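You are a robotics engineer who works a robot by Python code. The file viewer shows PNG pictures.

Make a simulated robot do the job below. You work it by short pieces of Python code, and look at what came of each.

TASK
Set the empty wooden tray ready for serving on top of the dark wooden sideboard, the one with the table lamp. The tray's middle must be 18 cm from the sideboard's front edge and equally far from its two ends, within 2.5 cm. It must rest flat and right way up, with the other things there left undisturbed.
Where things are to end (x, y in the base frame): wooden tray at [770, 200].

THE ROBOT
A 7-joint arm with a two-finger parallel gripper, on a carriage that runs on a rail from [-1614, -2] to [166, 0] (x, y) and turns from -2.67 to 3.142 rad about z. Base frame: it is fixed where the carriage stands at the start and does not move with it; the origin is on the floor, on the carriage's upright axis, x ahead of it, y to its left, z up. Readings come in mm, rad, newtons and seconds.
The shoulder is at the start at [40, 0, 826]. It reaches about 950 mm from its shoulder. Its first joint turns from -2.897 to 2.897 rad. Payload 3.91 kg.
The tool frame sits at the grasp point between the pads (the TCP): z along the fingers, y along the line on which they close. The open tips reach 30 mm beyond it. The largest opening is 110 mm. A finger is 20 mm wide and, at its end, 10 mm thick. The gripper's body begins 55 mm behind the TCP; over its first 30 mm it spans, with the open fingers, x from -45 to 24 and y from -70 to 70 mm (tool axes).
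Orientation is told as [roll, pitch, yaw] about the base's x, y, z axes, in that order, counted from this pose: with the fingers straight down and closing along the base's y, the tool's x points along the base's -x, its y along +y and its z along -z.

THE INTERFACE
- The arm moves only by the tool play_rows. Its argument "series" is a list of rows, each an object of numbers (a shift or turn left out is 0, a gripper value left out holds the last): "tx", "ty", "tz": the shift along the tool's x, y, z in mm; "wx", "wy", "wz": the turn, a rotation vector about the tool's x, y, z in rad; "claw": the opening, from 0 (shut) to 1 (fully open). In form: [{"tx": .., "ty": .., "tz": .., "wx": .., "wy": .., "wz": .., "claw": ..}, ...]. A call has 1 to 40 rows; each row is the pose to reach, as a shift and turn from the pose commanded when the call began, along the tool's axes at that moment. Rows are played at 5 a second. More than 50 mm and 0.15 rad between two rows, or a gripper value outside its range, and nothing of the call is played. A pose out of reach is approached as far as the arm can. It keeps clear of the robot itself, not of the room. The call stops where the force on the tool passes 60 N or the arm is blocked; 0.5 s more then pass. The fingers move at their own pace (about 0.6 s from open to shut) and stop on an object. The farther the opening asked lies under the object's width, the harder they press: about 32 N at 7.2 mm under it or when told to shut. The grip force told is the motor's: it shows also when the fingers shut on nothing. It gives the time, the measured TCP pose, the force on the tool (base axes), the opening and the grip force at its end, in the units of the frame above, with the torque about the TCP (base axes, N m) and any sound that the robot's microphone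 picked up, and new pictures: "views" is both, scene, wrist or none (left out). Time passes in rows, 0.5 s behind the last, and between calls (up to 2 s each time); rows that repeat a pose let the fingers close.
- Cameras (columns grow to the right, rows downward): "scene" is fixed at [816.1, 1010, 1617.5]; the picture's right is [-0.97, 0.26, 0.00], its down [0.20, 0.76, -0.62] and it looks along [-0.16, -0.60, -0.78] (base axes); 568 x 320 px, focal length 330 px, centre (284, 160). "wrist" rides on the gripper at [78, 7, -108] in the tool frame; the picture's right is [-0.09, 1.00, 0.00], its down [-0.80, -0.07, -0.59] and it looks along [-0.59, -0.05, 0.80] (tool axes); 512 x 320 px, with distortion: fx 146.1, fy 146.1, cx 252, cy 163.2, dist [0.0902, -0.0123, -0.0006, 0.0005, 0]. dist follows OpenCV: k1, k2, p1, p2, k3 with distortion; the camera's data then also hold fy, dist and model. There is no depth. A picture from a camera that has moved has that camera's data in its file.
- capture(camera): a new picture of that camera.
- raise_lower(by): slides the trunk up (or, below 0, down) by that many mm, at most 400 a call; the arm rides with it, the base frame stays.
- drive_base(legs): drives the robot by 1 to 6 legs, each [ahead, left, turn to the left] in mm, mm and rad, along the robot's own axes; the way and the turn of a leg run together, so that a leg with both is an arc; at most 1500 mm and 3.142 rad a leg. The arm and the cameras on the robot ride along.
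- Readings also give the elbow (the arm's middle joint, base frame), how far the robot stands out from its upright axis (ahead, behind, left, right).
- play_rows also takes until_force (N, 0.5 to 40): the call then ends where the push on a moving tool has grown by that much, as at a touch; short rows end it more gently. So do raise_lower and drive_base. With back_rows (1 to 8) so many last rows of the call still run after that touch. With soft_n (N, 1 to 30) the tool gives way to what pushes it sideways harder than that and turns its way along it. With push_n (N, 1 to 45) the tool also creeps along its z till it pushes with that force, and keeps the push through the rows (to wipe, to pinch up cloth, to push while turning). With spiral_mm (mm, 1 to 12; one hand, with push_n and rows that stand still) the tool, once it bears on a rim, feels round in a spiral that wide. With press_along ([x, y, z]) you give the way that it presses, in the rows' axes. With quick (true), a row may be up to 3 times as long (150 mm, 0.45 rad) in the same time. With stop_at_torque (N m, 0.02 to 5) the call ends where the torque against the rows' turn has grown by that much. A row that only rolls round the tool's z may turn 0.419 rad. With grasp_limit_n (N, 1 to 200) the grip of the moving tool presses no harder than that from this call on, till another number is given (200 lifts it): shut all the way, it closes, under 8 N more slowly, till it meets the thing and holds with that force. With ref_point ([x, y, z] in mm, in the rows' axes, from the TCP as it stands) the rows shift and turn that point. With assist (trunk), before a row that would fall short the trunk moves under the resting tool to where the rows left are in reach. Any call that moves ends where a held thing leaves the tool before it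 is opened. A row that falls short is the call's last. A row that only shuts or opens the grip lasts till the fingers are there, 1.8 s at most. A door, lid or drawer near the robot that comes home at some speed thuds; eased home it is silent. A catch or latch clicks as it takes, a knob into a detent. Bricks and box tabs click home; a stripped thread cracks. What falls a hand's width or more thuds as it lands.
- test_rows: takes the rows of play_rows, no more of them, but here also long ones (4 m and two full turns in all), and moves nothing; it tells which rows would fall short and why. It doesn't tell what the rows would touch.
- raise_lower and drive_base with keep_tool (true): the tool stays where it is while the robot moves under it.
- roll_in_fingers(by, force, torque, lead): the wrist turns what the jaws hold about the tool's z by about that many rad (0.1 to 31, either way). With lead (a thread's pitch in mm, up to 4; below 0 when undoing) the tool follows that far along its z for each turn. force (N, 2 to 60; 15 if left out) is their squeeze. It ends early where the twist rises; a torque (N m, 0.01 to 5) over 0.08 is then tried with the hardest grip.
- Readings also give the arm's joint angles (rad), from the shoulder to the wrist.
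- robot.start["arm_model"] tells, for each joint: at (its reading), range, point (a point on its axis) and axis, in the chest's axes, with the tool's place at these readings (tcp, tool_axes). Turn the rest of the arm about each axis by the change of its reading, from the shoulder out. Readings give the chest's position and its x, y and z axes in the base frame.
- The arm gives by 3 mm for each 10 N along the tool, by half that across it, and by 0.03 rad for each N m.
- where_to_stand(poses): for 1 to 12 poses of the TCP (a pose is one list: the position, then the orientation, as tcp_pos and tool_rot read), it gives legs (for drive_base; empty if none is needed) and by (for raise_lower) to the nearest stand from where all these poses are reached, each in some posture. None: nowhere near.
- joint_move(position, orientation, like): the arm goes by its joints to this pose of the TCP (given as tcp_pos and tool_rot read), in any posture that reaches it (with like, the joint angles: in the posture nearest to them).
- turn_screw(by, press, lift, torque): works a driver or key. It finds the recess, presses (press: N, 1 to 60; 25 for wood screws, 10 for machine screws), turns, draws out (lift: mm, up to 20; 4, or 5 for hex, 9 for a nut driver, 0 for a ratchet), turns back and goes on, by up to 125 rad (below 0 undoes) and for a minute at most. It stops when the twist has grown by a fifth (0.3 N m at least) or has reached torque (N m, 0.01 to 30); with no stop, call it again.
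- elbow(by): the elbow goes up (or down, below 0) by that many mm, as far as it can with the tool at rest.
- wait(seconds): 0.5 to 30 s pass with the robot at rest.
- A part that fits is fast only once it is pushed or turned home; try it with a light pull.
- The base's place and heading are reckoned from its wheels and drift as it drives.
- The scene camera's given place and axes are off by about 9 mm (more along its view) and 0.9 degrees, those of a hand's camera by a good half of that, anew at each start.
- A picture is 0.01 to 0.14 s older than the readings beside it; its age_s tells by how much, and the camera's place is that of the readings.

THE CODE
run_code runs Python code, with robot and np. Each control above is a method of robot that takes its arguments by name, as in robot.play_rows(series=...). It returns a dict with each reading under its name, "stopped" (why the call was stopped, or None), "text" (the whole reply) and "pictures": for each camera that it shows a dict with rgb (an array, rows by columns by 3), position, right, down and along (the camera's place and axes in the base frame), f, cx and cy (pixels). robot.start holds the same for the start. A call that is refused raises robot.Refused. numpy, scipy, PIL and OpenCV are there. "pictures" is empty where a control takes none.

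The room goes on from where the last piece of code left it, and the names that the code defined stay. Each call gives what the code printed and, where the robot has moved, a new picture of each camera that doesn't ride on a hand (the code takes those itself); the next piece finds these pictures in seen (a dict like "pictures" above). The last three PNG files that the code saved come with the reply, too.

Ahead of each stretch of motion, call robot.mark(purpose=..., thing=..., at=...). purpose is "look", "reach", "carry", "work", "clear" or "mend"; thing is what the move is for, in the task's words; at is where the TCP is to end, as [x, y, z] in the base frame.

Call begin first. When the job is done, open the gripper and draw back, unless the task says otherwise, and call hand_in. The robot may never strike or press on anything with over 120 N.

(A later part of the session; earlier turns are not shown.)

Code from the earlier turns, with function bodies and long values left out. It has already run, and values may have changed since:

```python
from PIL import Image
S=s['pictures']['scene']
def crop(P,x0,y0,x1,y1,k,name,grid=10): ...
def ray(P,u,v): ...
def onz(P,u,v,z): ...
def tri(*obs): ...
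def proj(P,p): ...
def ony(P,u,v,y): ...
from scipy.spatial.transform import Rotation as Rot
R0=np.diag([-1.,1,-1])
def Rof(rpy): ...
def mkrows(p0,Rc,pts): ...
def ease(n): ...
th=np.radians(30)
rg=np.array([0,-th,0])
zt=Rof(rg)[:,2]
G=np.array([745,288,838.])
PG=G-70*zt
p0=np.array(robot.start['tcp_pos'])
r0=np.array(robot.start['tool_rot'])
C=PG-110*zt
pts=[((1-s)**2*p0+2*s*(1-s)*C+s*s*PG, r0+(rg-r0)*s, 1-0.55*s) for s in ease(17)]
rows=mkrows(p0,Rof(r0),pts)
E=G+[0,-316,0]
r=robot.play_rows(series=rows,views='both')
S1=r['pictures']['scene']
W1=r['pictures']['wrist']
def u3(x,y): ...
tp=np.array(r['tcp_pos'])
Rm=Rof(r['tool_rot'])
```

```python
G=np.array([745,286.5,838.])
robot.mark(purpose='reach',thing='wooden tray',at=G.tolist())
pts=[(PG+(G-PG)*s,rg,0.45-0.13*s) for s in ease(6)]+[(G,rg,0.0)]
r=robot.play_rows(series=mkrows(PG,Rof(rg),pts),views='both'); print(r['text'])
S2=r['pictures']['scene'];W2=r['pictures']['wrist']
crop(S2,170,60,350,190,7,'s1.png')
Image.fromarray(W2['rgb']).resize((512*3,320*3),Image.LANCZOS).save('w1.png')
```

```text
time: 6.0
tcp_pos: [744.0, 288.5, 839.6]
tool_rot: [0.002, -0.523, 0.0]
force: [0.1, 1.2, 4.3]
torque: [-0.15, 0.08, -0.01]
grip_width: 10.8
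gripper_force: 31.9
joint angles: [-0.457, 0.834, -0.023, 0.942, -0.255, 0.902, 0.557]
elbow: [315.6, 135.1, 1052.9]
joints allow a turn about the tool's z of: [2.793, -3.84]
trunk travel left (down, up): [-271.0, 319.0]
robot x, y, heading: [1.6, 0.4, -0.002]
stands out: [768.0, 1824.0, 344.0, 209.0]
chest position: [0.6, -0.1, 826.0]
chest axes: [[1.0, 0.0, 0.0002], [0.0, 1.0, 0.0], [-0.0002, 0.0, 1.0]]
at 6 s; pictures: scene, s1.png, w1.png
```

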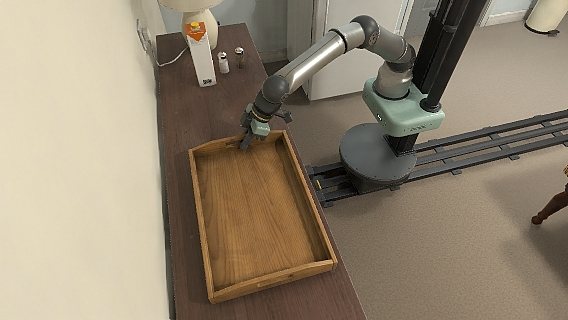

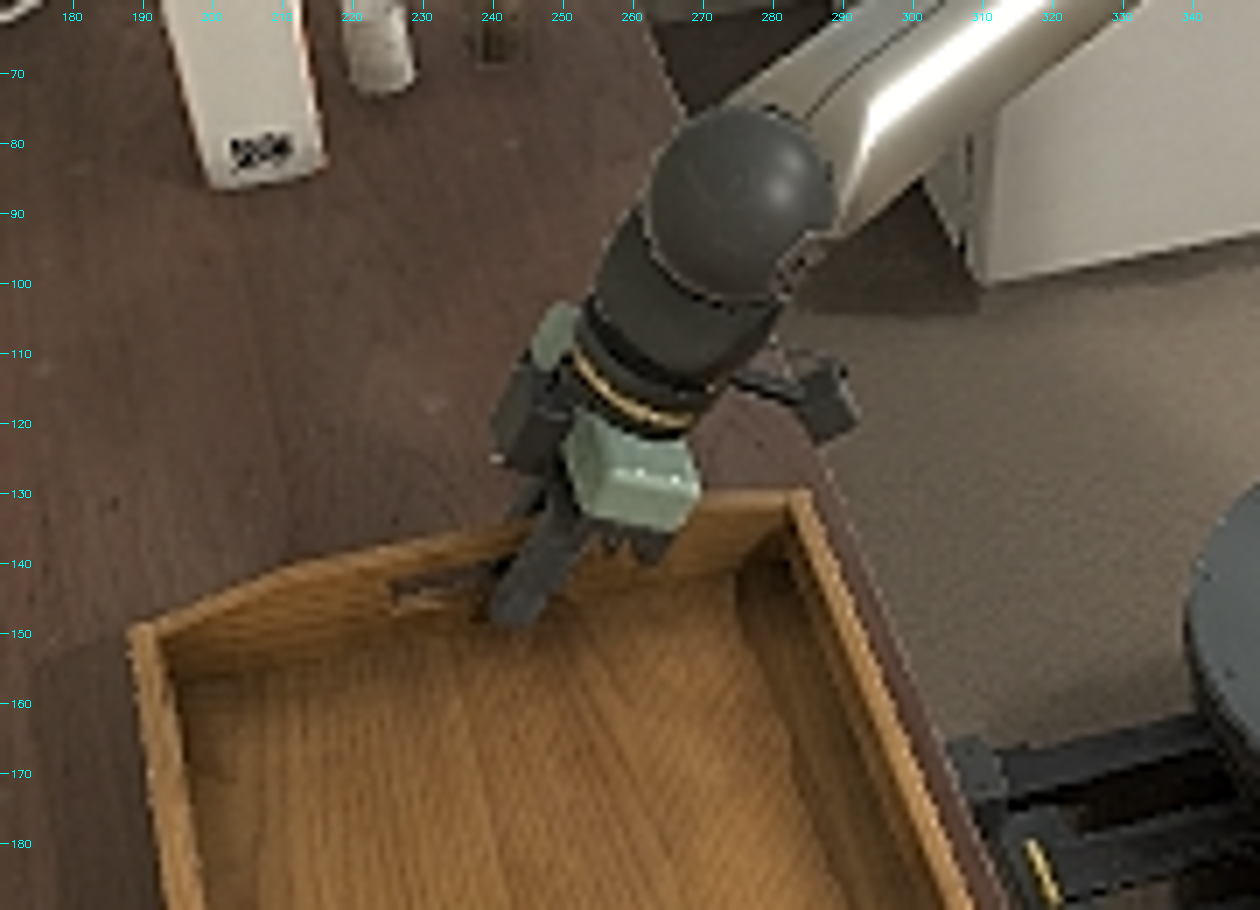

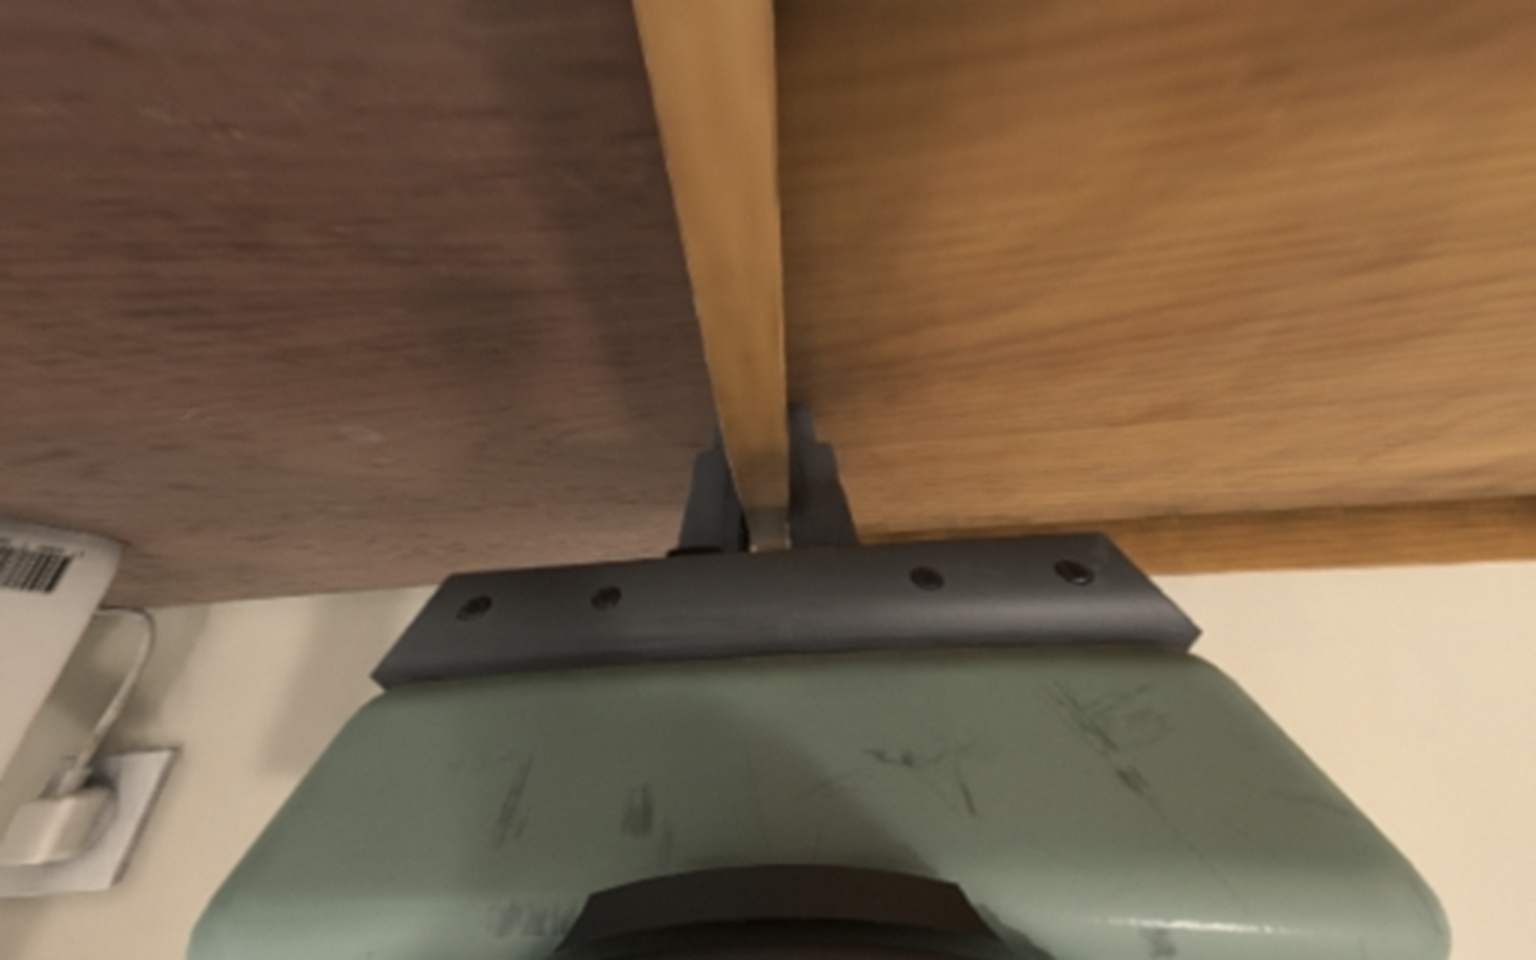

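```python
E=np.array([744.5,-29,840.])
robot.mark(purpose='carry',thing='wooden tray',at=E.tolist())
pts=[]
for i,s in enumerate(ease(22)):
    p=G+(E-G)*s; p[2]=G[2]+2*min(1,(i+1)/2); pts.append((p,rg,None))
r=robot.play_rows(series=mkrows(G,Rof(rg),pts),views='both'); print(r['text'])
S3=r['pictures']['scene'];W3=r['pictures']['wrist']
crop(S3,150,10,350,230,5,'s1.png')
Image.fromarray(W3['rgb']).resize((512*3,320*3),Image.LANCZOS).save('w1.png')
```

```text
time: 10.8
tcp_pos: [744.0, -25.3, 839.9]
tool_rot: [-0.001, -0.524, 0.016]
force: [1.0, 4.0, 0.4]
torque: [-0.49, 0.09, 0.28]
grip_width: 10.8
gripper_force: 31.5
joint angles: [0.126, 0.627, 0.127, 1.319, -0.073, 0.677, -0.012]
elbow: [291.3, -29.6, 1111.3]
joints allow a turn about the tool's z of: [3.491, -3.491]
trunk travel left (down, up): [-271.0, 319.0]
robot x, y, heading: [1.6, 0.4, -0.002]
stands out: [767.0, 1824.0, 242.0, 209.0]
chest position: [0.6, 0.0, 826.0]
chest axes: [[1.0, -0.0001, 0.0002], [0.0001, 1.0, -0.0002], [-0.0002, 0.0002, 1.0]]
at 11 s; pictures: scene, s1.png, w1.png
```

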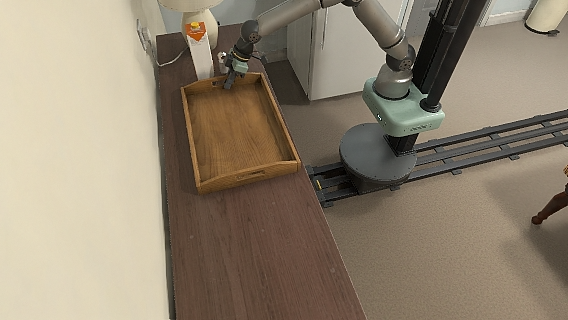

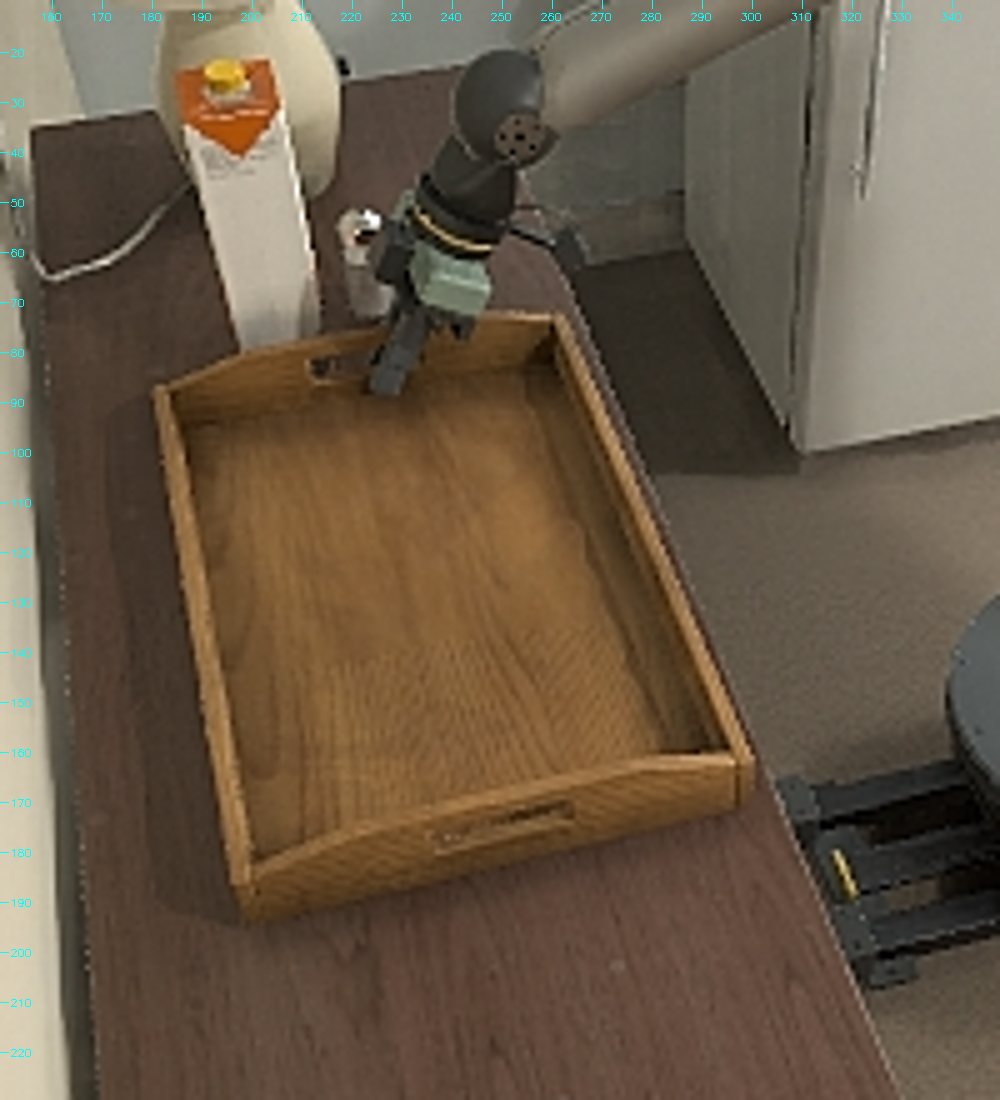

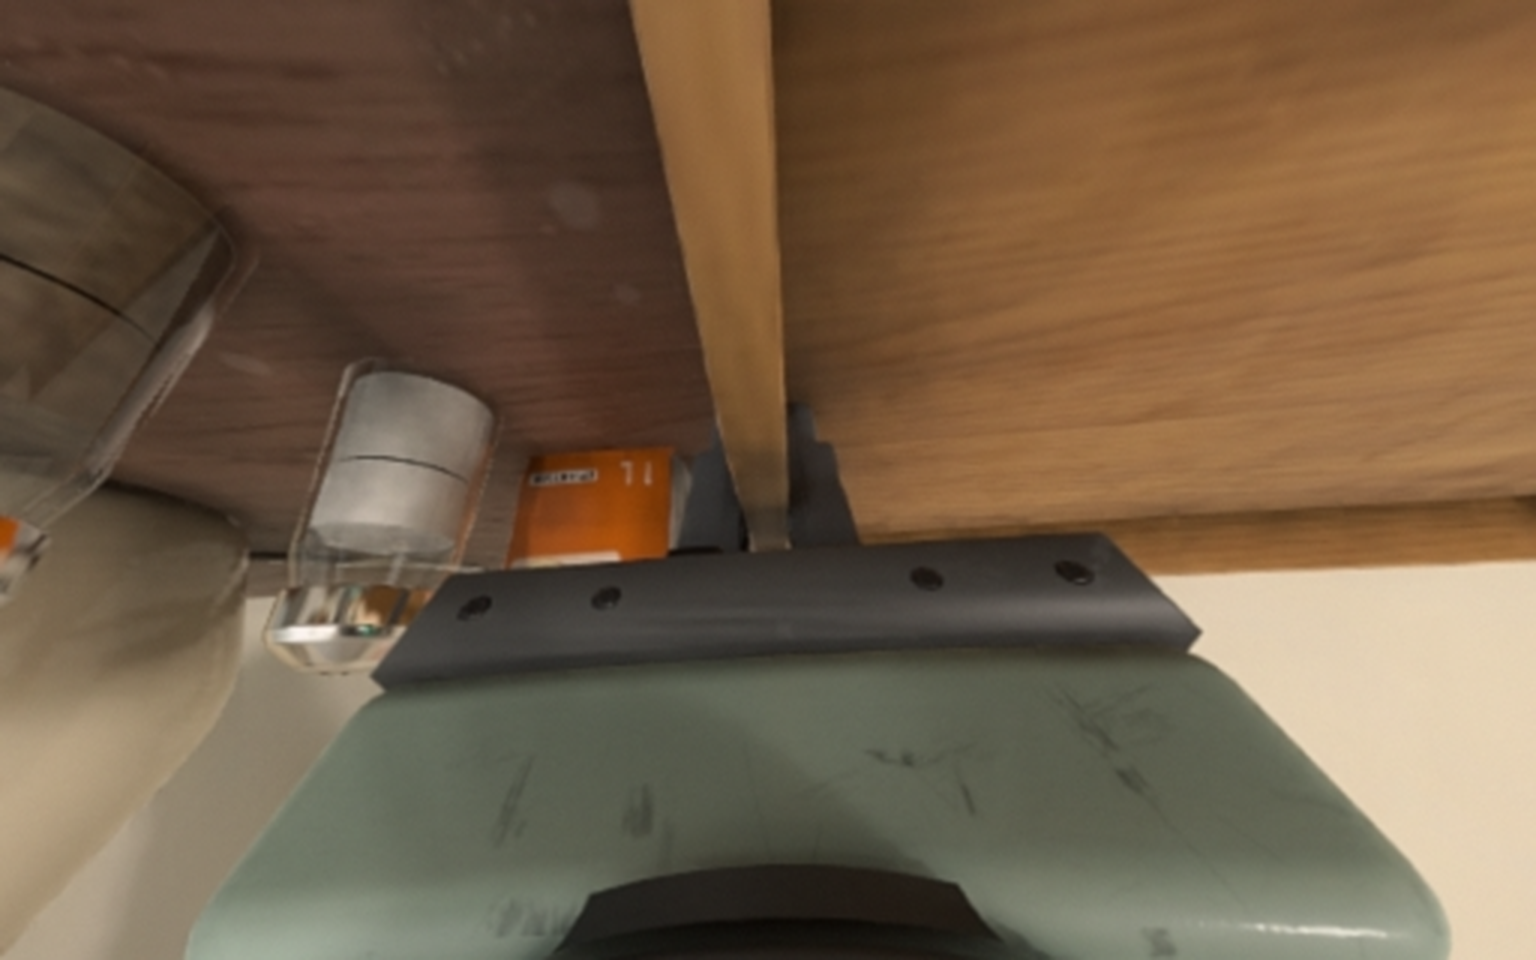

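```python
def c5(x,y): return (150+x/5-.5,10+y/5-.5)
now=np.array([onz(S3,*c5(*p),834) for p in ((563,313),(755,763),(232,886),(154,388))])
was=np.array([onz(S,*p,834) for p in ((285,128.6),(337.3,261),(208,298),(188.3,148.7))])
print(now.round(),now.mean(0).round(1),was.mean(0).round(1))
```

```text
[[623. -32. 834.]
 [608. 429. 834.]
 [922. 437. 834.]
 [934. -23. 834.]] [771.9 203.  834. ] [771.  516.8 834. ]
at 11 s; pictures: none, as the robot has not moved
```

```python
F=np.array([560,20,1040.]); C=E-150*zt
robot.mark(purpose='clear',thing='wooden tray',at=F.tolist())
pts=[(E,rg,0.3)]+[((1-s)**2*E+2*s*(1-s)*C+s*s*F,rg,0.3+0.7*max(0,(s-0.3)/0.7)) for s in ease(12)]
pts=[(p,q,min(1.0,c)) for p,q,c in pts]
r=robot.play_rows(series=mkrows(E,Rof(rg),pts),views='both'); print(r['text'])
S4=r['pictures']['scene'];W4=r['pictures']['wrist']
crop(S4,150,10,350,230,5,'s1.png')
Image.fromarray(W4['rgb']).resize((512*3,320*3),Image.LANCZOS).save('w1.png')
crop(S4,140,0,270,100,9,'a.png')
```

```text
time: 13.9
tcp_pos: [559.0, 21.4, 1040.1]
tool_rot: [0.004, -0.52, -0.001]
force: [0.1, 0.1, -0.1]
torque: [0.02, 0.02, -0.03]
grip_width: 108.2
gripper_force: 0.1
joint angles: [0.096, 0.049, 0.152, 1.592, -0.035, 0.983, 0.066]
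elbow: [96.5, -0.6, 1204.2]
joints allow a turn about the tool's z of: [2.793, -2.967]
trunk travel left (down, up): [-271.0, 319.0]
robot x, y, heading: [1.6, 0.4, -0.002]
stands out: [583.0, 1824.0, 242.0, 209.0]
chest position: [0.6, -0.1, 826.0]
chest axes: [[1.0, 0.0, 0.0001], [0.0, 1.0, 0.0], [-0.0001, 0.0, 1.0]]
at 14 s; pictures: scene, s1.png, w1.png, a.png
```

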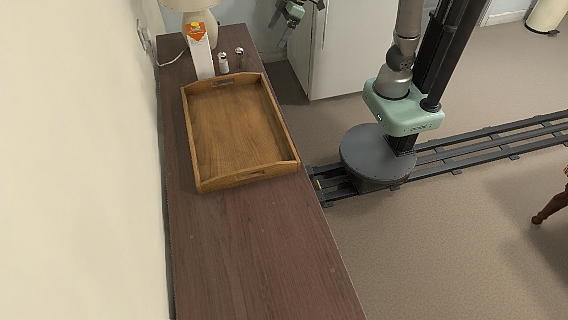

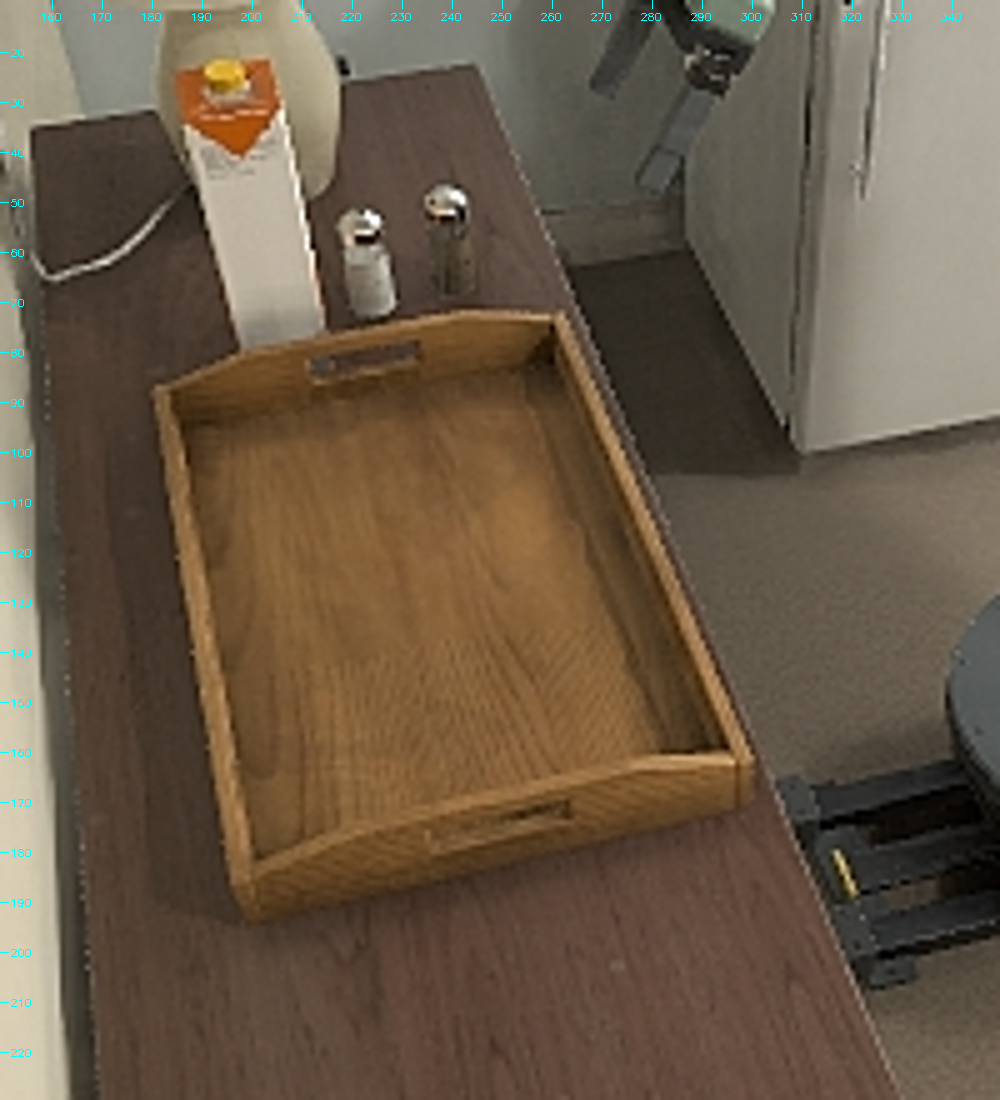

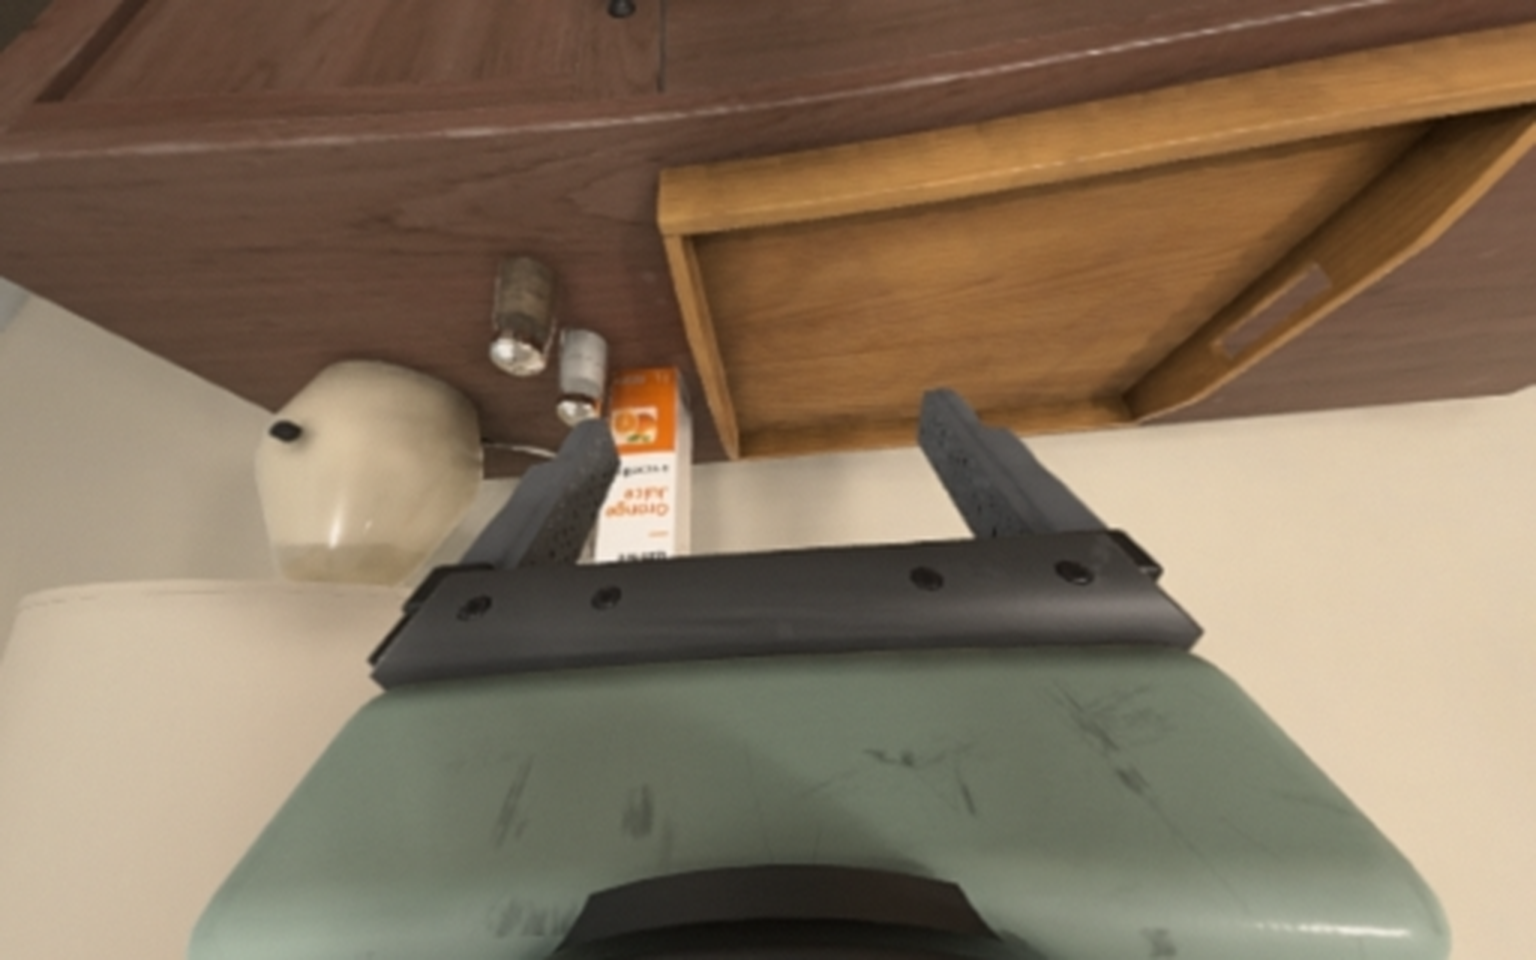

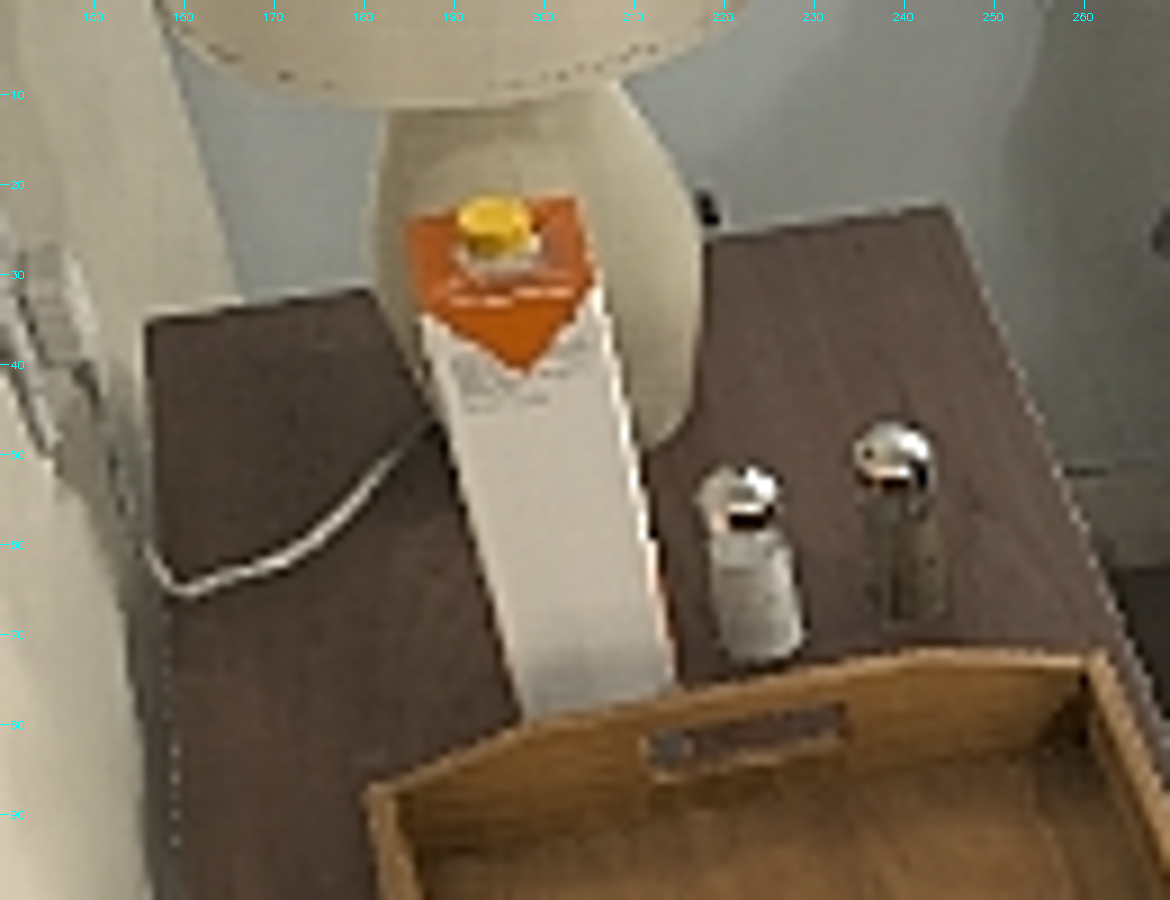

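Request:
hand_in()

```text
Handed in.
```

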